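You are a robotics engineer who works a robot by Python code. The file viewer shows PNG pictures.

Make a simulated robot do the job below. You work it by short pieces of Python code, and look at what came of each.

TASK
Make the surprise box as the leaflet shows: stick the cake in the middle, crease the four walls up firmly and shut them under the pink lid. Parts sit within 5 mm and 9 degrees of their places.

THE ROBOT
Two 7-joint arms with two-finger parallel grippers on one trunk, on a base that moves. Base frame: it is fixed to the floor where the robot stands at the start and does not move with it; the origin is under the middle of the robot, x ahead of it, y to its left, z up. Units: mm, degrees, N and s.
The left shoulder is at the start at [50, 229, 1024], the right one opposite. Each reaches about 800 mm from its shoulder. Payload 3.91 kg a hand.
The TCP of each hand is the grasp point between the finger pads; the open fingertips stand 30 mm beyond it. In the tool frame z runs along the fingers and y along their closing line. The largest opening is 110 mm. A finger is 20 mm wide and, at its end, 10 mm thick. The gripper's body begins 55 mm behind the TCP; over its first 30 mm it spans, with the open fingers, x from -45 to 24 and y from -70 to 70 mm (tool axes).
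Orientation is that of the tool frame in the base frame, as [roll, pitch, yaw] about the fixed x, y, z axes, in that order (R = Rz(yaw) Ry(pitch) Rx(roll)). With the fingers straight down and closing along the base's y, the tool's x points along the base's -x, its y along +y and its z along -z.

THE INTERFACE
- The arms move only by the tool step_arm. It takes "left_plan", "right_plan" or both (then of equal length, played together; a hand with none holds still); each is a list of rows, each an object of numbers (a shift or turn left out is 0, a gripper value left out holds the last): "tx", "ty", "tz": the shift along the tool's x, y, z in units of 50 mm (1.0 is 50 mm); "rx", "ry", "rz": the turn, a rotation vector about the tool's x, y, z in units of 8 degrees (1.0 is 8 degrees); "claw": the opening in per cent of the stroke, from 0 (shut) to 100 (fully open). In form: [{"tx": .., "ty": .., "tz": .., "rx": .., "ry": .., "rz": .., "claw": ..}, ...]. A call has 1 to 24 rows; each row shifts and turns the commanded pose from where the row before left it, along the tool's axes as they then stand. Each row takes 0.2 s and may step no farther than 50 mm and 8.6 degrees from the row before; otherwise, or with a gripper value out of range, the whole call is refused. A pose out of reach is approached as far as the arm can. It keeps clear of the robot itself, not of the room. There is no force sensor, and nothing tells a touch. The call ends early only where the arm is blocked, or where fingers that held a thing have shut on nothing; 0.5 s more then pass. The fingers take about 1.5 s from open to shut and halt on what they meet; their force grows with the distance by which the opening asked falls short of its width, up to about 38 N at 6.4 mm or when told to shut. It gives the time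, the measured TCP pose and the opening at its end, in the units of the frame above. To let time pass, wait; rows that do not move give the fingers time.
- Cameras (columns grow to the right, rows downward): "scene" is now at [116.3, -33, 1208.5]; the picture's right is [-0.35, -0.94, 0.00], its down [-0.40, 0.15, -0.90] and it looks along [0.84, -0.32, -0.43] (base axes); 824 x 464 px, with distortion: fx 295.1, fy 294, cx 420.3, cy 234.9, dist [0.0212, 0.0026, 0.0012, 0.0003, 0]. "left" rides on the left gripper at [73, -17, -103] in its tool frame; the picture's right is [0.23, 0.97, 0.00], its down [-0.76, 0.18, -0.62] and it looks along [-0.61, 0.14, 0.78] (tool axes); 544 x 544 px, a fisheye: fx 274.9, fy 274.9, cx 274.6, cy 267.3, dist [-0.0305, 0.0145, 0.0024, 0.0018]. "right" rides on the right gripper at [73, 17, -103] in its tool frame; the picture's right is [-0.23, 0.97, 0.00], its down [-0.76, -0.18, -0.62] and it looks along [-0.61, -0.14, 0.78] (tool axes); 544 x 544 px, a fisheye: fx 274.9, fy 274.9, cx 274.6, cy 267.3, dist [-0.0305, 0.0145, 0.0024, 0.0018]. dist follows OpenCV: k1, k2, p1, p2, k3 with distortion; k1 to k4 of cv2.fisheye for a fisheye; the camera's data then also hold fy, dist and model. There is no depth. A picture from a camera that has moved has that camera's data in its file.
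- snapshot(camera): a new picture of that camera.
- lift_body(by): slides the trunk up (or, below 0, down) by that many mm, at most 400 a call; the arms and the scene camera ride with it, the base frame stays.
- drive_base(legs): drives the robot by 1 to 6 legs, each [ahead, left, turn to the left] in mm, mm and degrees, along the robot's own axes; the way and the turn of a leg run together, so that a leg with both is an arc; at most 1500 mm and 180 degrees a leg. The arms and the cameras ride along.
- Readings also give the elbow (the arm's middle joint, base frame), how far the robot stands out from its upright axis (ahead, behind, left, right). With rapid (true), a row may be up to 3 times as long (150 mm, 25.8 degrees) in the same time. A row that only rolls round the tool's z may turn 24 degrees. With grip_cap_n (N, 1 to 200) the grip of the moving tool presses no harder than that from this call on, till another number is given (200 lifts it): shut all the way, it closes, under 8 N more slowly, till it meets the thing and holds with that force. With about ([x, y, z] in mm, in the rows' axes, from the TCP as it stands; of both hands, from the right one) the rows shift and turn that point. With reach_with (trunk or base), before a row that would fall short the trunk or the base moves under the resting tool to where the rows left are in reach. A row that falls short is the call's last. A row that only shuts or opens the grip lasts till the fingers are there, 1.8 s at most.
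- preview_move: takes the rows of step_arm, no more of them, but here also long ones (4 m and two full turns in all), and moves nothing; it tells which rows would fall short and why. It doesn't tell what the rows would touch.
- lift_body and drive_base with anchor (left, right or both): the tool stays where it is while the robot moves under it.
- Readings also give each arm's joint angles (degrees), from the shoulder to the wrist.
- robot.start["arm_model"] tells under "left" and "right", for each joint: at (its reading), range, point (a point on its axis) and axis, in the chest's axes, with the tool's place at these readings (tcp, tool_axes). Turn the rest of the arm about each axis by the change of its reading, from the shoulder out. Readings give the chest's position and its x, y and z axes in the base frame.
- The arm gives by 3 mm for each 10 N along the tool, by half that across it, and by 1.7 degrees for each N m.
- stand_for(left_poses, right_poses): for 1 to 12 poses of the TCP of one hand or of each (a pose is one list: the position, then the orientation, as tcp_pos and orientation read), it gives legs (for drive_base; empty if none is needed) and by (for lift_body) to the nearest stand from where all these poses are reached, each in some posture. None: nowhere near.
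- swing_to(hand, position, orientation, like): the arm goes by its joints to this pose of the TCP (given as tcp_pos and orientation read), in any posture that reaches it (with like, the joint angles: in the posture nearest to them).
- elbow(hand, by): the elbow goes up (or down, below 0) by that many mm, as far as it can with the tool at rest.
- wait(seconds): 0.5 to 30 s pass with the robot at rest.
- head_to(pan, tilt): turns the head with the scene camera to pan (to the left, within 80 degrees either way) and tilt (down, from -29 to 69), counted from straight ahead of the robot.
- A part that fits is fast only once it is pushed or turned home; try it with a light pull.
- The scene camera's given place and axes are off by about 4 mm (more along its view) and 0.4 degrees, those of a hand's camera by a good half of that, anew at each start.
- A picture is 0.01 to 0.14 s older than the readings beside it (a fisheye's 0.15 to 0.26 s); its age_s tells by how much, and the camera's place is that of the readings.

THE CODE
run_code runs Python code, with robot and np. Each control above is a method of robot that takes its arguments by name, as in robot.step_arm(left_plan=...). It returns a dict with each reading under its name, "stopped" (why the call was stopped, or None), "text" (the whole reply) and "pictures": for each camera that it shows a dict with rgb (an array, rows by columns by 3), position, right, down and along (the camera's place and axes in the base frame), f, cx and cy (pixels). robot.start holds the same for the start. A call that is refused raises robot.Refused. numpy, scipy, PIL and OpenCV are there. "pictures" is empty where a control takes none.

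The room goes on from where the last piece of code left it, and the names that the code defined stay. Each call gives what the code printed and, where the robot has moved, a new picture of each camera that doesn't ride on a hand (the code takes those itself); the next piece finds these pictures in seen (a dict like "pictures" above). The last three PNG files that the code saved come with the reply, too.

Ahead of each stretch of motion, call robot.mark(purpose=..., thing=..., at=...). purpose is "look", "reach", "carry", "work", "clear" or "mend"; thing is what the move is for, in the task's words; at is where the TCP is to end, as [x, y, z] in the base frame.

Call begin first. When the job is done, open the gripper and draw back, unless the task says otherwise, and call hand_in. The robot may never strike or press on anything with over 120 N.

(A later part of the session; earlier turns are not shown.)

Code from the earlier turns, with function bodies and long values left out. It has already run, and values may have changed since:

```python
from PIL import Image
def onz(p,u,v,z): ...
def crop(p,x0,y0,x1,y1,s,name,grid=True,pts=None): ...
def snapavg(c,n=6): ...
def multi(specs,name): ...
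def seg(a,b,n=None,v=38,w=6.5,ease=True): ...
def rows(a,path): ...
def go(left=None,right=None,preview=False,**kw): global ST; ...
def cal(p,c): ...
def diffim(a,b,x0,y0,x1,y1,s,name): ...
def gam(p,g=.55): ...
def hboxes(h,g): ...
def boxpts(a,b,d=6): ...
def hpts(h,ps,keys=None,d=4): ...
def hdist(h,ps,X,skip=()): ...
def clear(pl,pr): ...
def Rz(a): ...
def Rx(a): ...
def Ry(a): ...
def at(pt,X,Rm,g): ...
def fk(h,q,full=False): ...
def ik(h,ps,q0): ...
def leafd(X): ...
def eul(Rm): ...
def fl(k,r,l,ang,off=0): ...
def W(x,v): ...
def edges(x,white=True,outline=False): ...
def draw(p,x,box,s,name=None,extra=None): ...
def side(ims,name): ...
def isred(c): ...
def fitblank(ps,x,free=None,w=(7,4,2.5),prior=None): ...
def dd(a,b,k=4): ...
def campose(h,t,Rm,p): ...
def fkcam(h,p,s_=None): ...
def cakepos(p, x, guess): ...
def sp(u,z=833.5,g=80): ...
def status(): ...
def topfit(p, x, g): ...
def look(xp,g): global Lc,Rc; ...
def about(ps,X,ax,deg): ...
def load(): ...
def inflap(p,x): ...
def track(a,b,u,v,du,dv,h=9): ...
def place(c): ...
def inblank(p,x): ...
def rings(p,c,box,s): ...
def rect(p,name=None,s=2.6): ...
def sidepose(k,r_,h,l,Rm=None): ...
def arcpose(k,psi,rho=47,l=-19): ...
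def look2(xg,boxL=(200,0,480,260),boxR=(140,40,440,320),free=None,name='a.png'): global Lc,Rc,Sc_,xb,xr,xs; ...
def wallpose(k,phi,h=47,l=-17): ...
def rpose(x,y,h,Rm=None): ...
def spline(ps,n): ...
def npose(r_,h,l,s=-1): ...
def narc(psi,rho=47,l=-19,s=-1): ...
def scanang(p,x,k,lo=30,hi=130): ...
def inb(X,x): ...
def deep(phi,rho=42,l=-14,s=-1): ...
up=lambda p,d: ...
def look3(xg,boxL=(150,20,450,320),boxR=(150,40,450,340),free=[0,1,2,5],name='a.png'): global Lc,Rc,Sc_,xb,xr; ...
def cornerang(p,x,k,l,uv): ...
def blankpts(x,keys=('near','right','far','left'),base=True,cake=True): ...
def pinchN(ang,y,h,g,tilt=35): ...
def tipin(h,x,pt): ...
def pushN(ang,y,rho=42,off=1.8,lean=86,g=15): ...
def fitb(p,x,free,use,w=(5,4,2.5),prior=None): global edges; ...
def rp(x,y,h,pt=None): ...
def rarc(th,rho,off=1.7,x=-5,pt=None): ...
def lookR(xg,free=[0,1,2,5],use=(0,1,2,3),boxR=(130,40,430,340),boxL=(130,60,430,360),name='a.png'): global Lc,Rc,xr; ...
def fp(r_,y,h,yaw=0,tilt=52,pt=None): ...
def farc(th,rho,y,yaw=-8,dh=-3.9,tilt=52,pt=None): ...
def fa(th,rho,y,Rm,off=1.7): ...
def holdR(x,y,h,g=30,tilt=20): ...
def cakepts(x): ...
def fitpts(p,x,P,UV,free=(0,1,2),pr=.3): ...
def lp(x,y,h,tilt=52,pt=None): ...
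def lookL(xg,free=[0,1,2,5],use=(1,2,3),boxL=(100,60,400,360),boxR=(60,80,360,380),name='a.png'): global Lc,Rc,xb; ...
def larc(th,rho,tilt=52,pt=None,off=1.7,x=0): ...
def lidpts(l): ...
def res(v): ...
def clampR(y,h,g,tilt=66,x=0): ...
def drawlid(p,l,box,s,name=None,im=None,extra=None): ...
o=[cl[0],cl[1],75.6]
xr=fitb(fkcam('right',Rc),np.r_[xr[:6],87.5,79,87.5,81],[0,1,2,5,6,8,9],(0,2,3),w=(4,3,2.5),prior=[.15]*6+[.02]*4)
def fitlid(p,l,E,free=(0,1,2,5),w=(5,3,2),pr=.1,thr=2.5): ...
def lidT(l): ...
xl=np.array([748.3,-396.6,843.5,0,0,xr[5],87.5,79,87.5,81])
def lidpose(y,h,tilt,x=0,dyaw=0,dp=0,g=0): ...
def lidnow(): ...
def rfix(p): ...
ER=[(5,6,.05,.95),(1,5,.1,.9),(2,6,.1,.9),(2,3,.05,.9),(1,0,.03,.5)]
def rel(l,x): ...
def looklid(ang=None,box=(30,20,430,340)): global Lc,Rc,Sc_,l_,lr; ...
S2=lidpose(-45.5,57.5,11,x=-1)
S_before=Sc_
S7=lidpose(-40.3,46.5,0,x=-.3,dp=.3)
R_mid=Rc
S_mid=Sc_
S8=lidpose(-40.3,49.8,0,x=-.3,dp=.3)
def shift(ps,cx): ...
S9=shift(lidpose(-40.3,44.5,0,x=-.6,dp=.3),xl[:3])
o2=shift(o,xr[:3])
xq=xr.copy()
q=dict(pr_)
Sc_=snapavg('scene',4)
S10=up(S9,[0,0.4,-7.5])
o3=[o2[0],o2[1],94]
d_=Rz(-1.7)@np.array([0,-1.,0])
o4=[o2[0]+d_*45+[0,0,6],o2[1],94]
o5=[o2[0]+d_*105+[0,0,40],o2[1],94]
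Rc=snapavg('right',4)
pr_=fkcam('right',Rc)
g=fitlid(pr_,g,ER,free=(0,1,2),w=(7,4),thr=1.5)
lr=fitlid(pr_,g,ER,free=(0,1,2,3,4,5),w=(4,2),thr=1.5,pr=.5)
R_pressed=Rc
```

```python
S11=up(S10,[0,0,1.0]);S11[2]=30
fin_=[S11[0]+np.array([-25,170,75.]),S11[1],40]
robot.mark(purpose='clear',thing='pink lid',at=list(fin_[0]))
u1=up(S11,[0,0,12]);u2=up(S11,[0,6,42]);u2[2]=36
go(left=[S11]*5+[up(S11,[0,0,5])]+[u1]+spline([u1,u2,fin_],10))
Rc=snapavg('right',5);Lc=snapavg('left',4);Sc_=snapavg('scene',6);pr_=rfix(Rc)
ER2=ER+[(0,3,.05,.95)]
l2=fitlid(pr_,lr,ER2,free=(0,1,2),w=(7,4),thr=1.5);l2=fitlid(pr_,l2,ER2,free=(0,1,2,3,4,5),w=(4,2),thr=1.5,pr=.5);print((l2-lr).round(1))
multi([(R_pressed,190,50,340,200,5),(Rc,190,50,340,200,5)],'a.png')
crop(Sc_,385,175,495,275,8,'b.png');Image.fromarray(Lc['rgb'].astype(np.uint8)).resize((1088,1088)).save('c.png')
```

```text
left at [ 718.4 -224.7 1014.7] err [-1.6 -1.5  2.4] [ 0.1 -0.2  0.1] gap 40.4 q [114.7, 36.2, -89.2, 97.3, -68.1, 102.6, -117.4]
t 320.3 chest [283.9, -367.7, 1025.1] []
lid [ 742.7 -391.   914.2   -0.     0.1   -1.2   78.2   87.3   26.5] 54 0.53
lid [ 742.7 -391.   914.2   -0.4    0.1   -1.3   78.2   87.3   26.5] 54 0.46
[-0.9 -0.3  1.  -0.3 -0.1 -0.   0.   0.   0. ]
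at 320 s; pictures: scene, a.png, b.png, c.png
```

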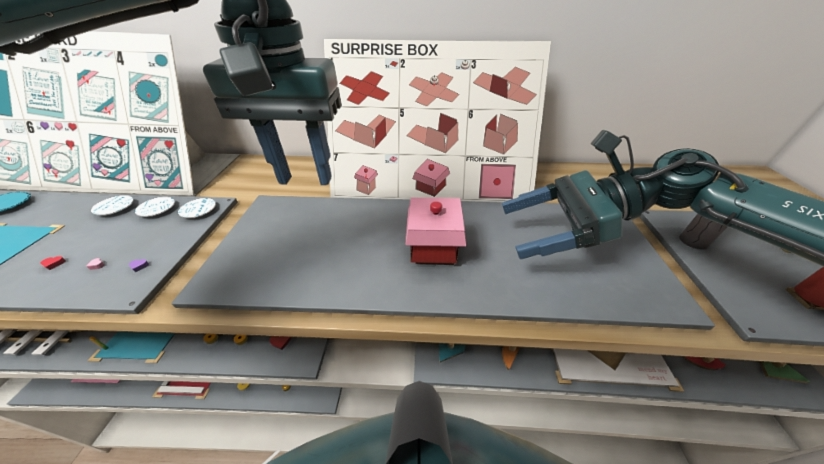

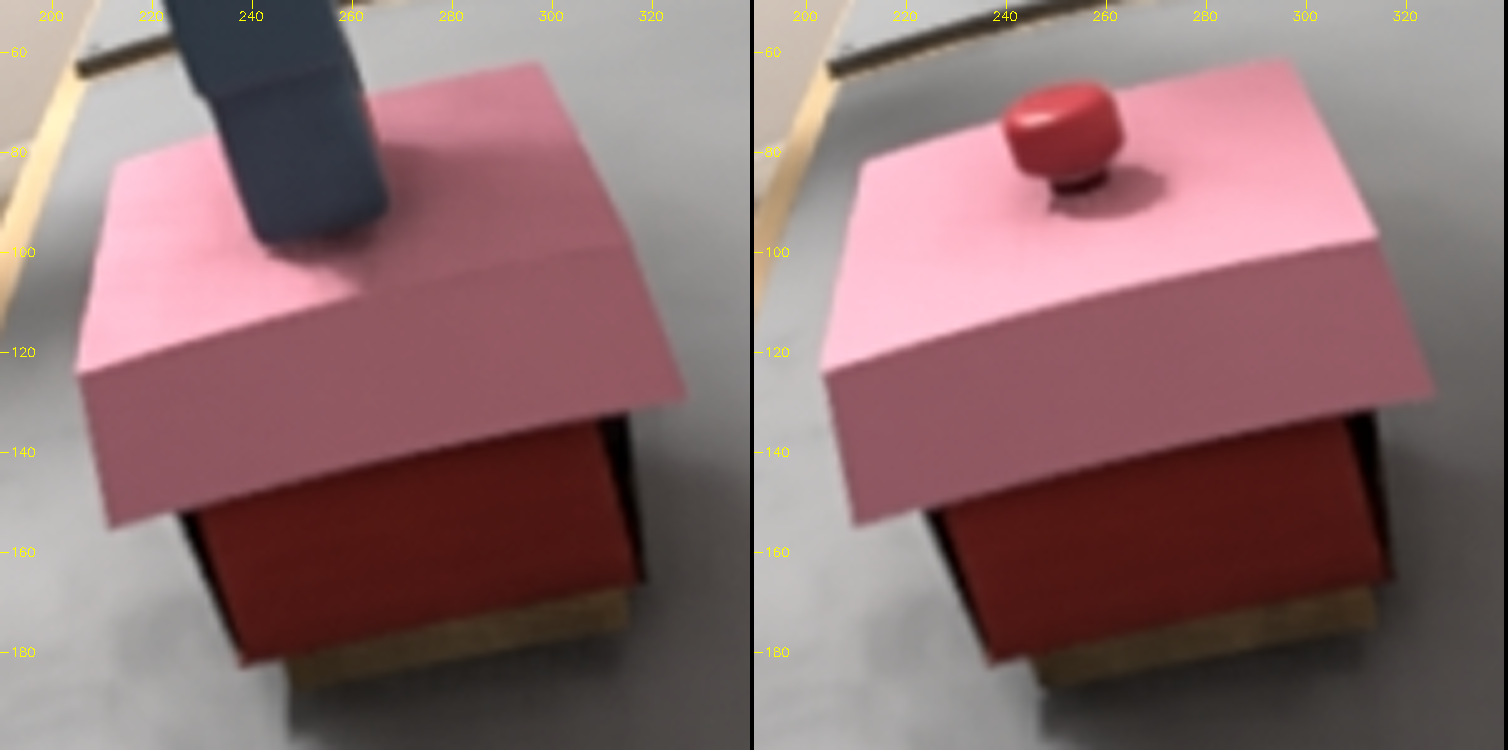

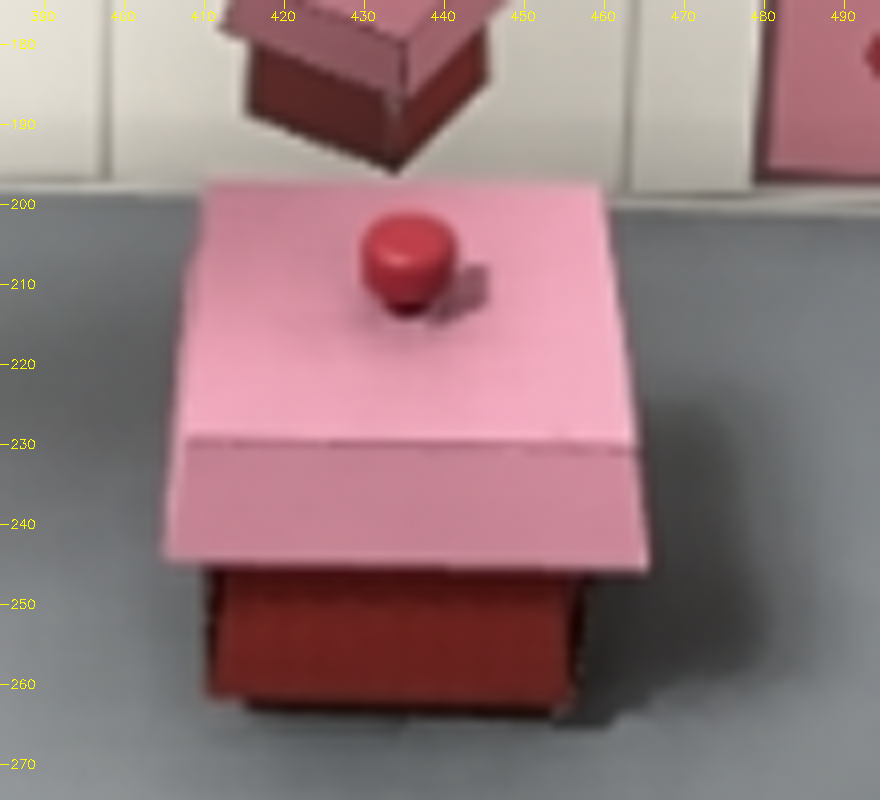

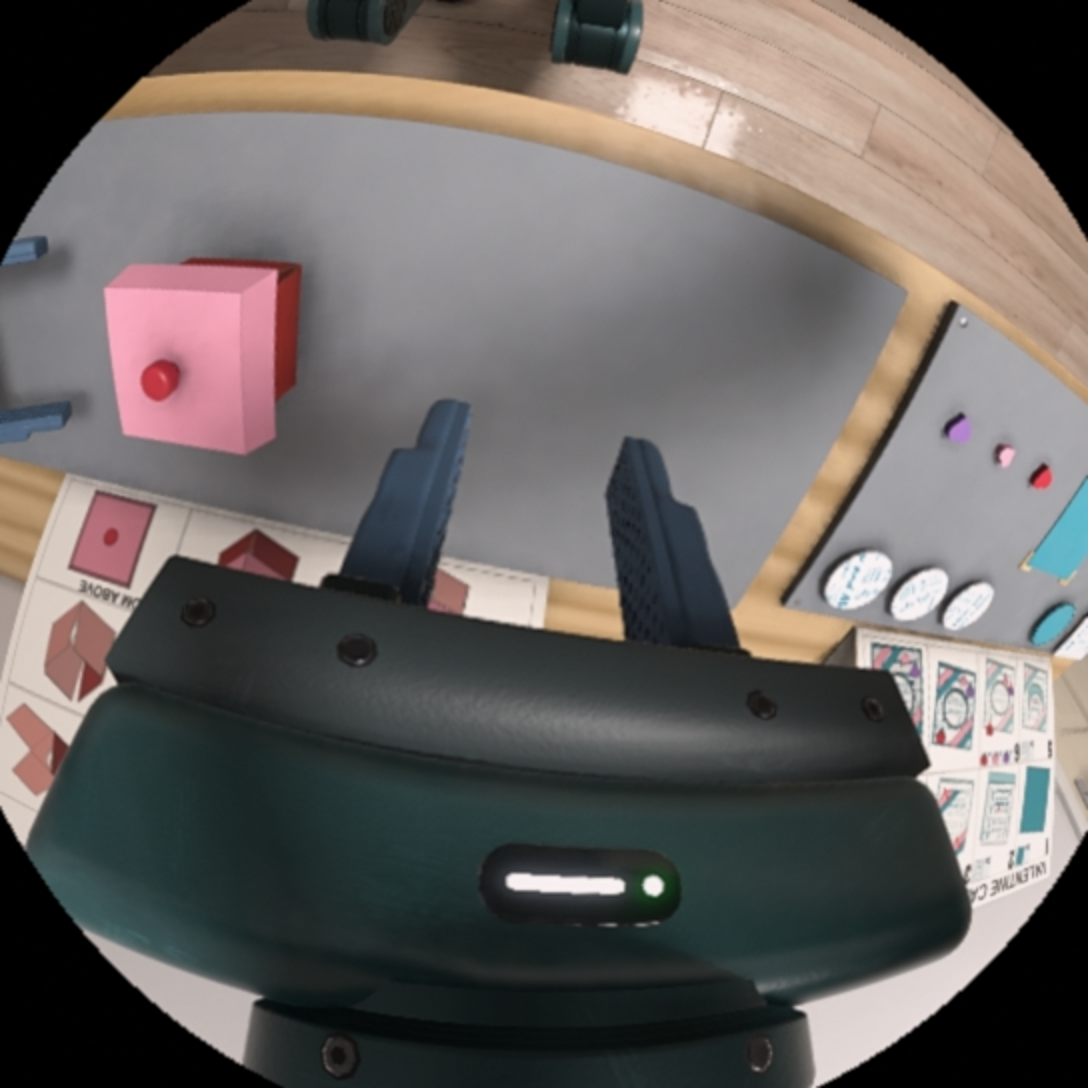

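```python
ST=robot.wait(seconds=4)
Rc=snapavg('right',5);Sc_=snapavg('scene',6);Lc=snapavg('left',4);pr_=rfix(Rc)
l3=fitlid(pr_,l2,ER2,free=(0,1,2,3,4,5),w=(4,2),thr=1.5,pr=.5);print('change',(l3-l2).round(1))
print('base corners in lid frame (right cam)',[inb(onz(pr_,u,v,l3[2]-72.3),l3).round(1) for u,v in((237,183),(318,165.7))])
ps_=cal(Sc_,'scene');ls=fitpts(ps_,l3-[0,4,0,0,0,0,0,0,0],lambda z:lidpts(z)[[0,1,2,3,6,7]],np.array([(410,197.3),(459.7,197.8),(464,230.5),(408,229.3),(465.7,245.6),(405,244.2)]),free=(0,1,2,5))
print('base corners in lid frame (scene)',[inb(onz(ps_,u,v,ls[2]-72.3),ls).round(1) for u,v in((410.5,261.7),(456,262.7))])
multi([(S2,640,170,824,350,3),(Sc_,640,170,824,350,3)],'a.png');multi([(S2,0,170,260,330,3),(Sc_,0,170,260,330,3)],'b.png')
```

```text
lid [ 742.8 -391.1  914.3   -0.3    0.1   -1.3   78.2   87.3   26.5] 54 0.46
change [ 0.  -0.1  0.1  0.  -0.   0.   0.   0.   0. ]
base corners in lid frame (right cam) [array([-36.9, -32.1, -72.5]), array([ 35.5, -32.3, -72.4])]
fit [ 742.6 -393.5  913.2   -0.3    0.1   -1.5   78.2   87.3   26.5] [ 0.5 -0.2 -0.  -0.2 -0.  -0.6 -0.2 -0.1 -0.1  0.3  0.1  0.8]
base corners in lid frame (scene) [array([-34.2,  37.3, -72.1]), array([-34.5, -34.1, -72.5])]
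Traceback (most recent call last):
  File "code136", line 7, in <module>
    multi([(S2,640,170,824,350,3),(Sc_,640,170,824,350,3)],'a.png');multi([(S2,0,170,260,330,3),(Sc_,0,170,260,330,3)],'b.png')
    ~~~~~^^^^^^^^^^^^^^^^^^^^^^^^^^^^^^^^^^^^^^^^^^^^^^^^^^^^^^^^^^
  File "code8", line 11, in multi
    crop(*sp[:6],'_t.bmp',pts=sp[6] if len(sp)>6 else None);ims.append(np.array(Image.open('_t.bmp')))
    ~~~~^^^^^^^^^^^^^^^^^^^^^^^^^^^^^^^^^^^^^^^^^^^^^^^^^^^
  File "code2", line 36, in crop
    im=cv2.resize(np.ascontiguousarray(p['rgb'][y0:y1,x0:x1]),None,fx=s,fy=s,interpolation=cv2.INTER_CUBIC)
                                       ~^^^^^^^
TypeError: list indices must be integers or slices, not str
at 324 s; pictures: scene
```

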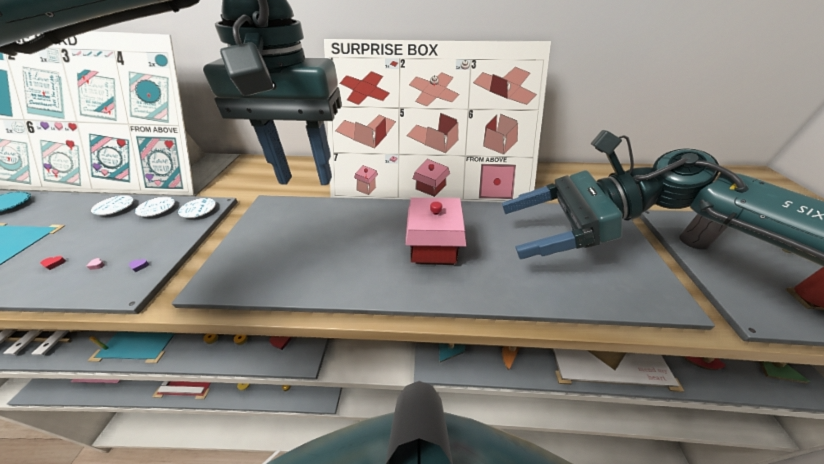

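Request:
hand_in()

```text
Handed in.
```

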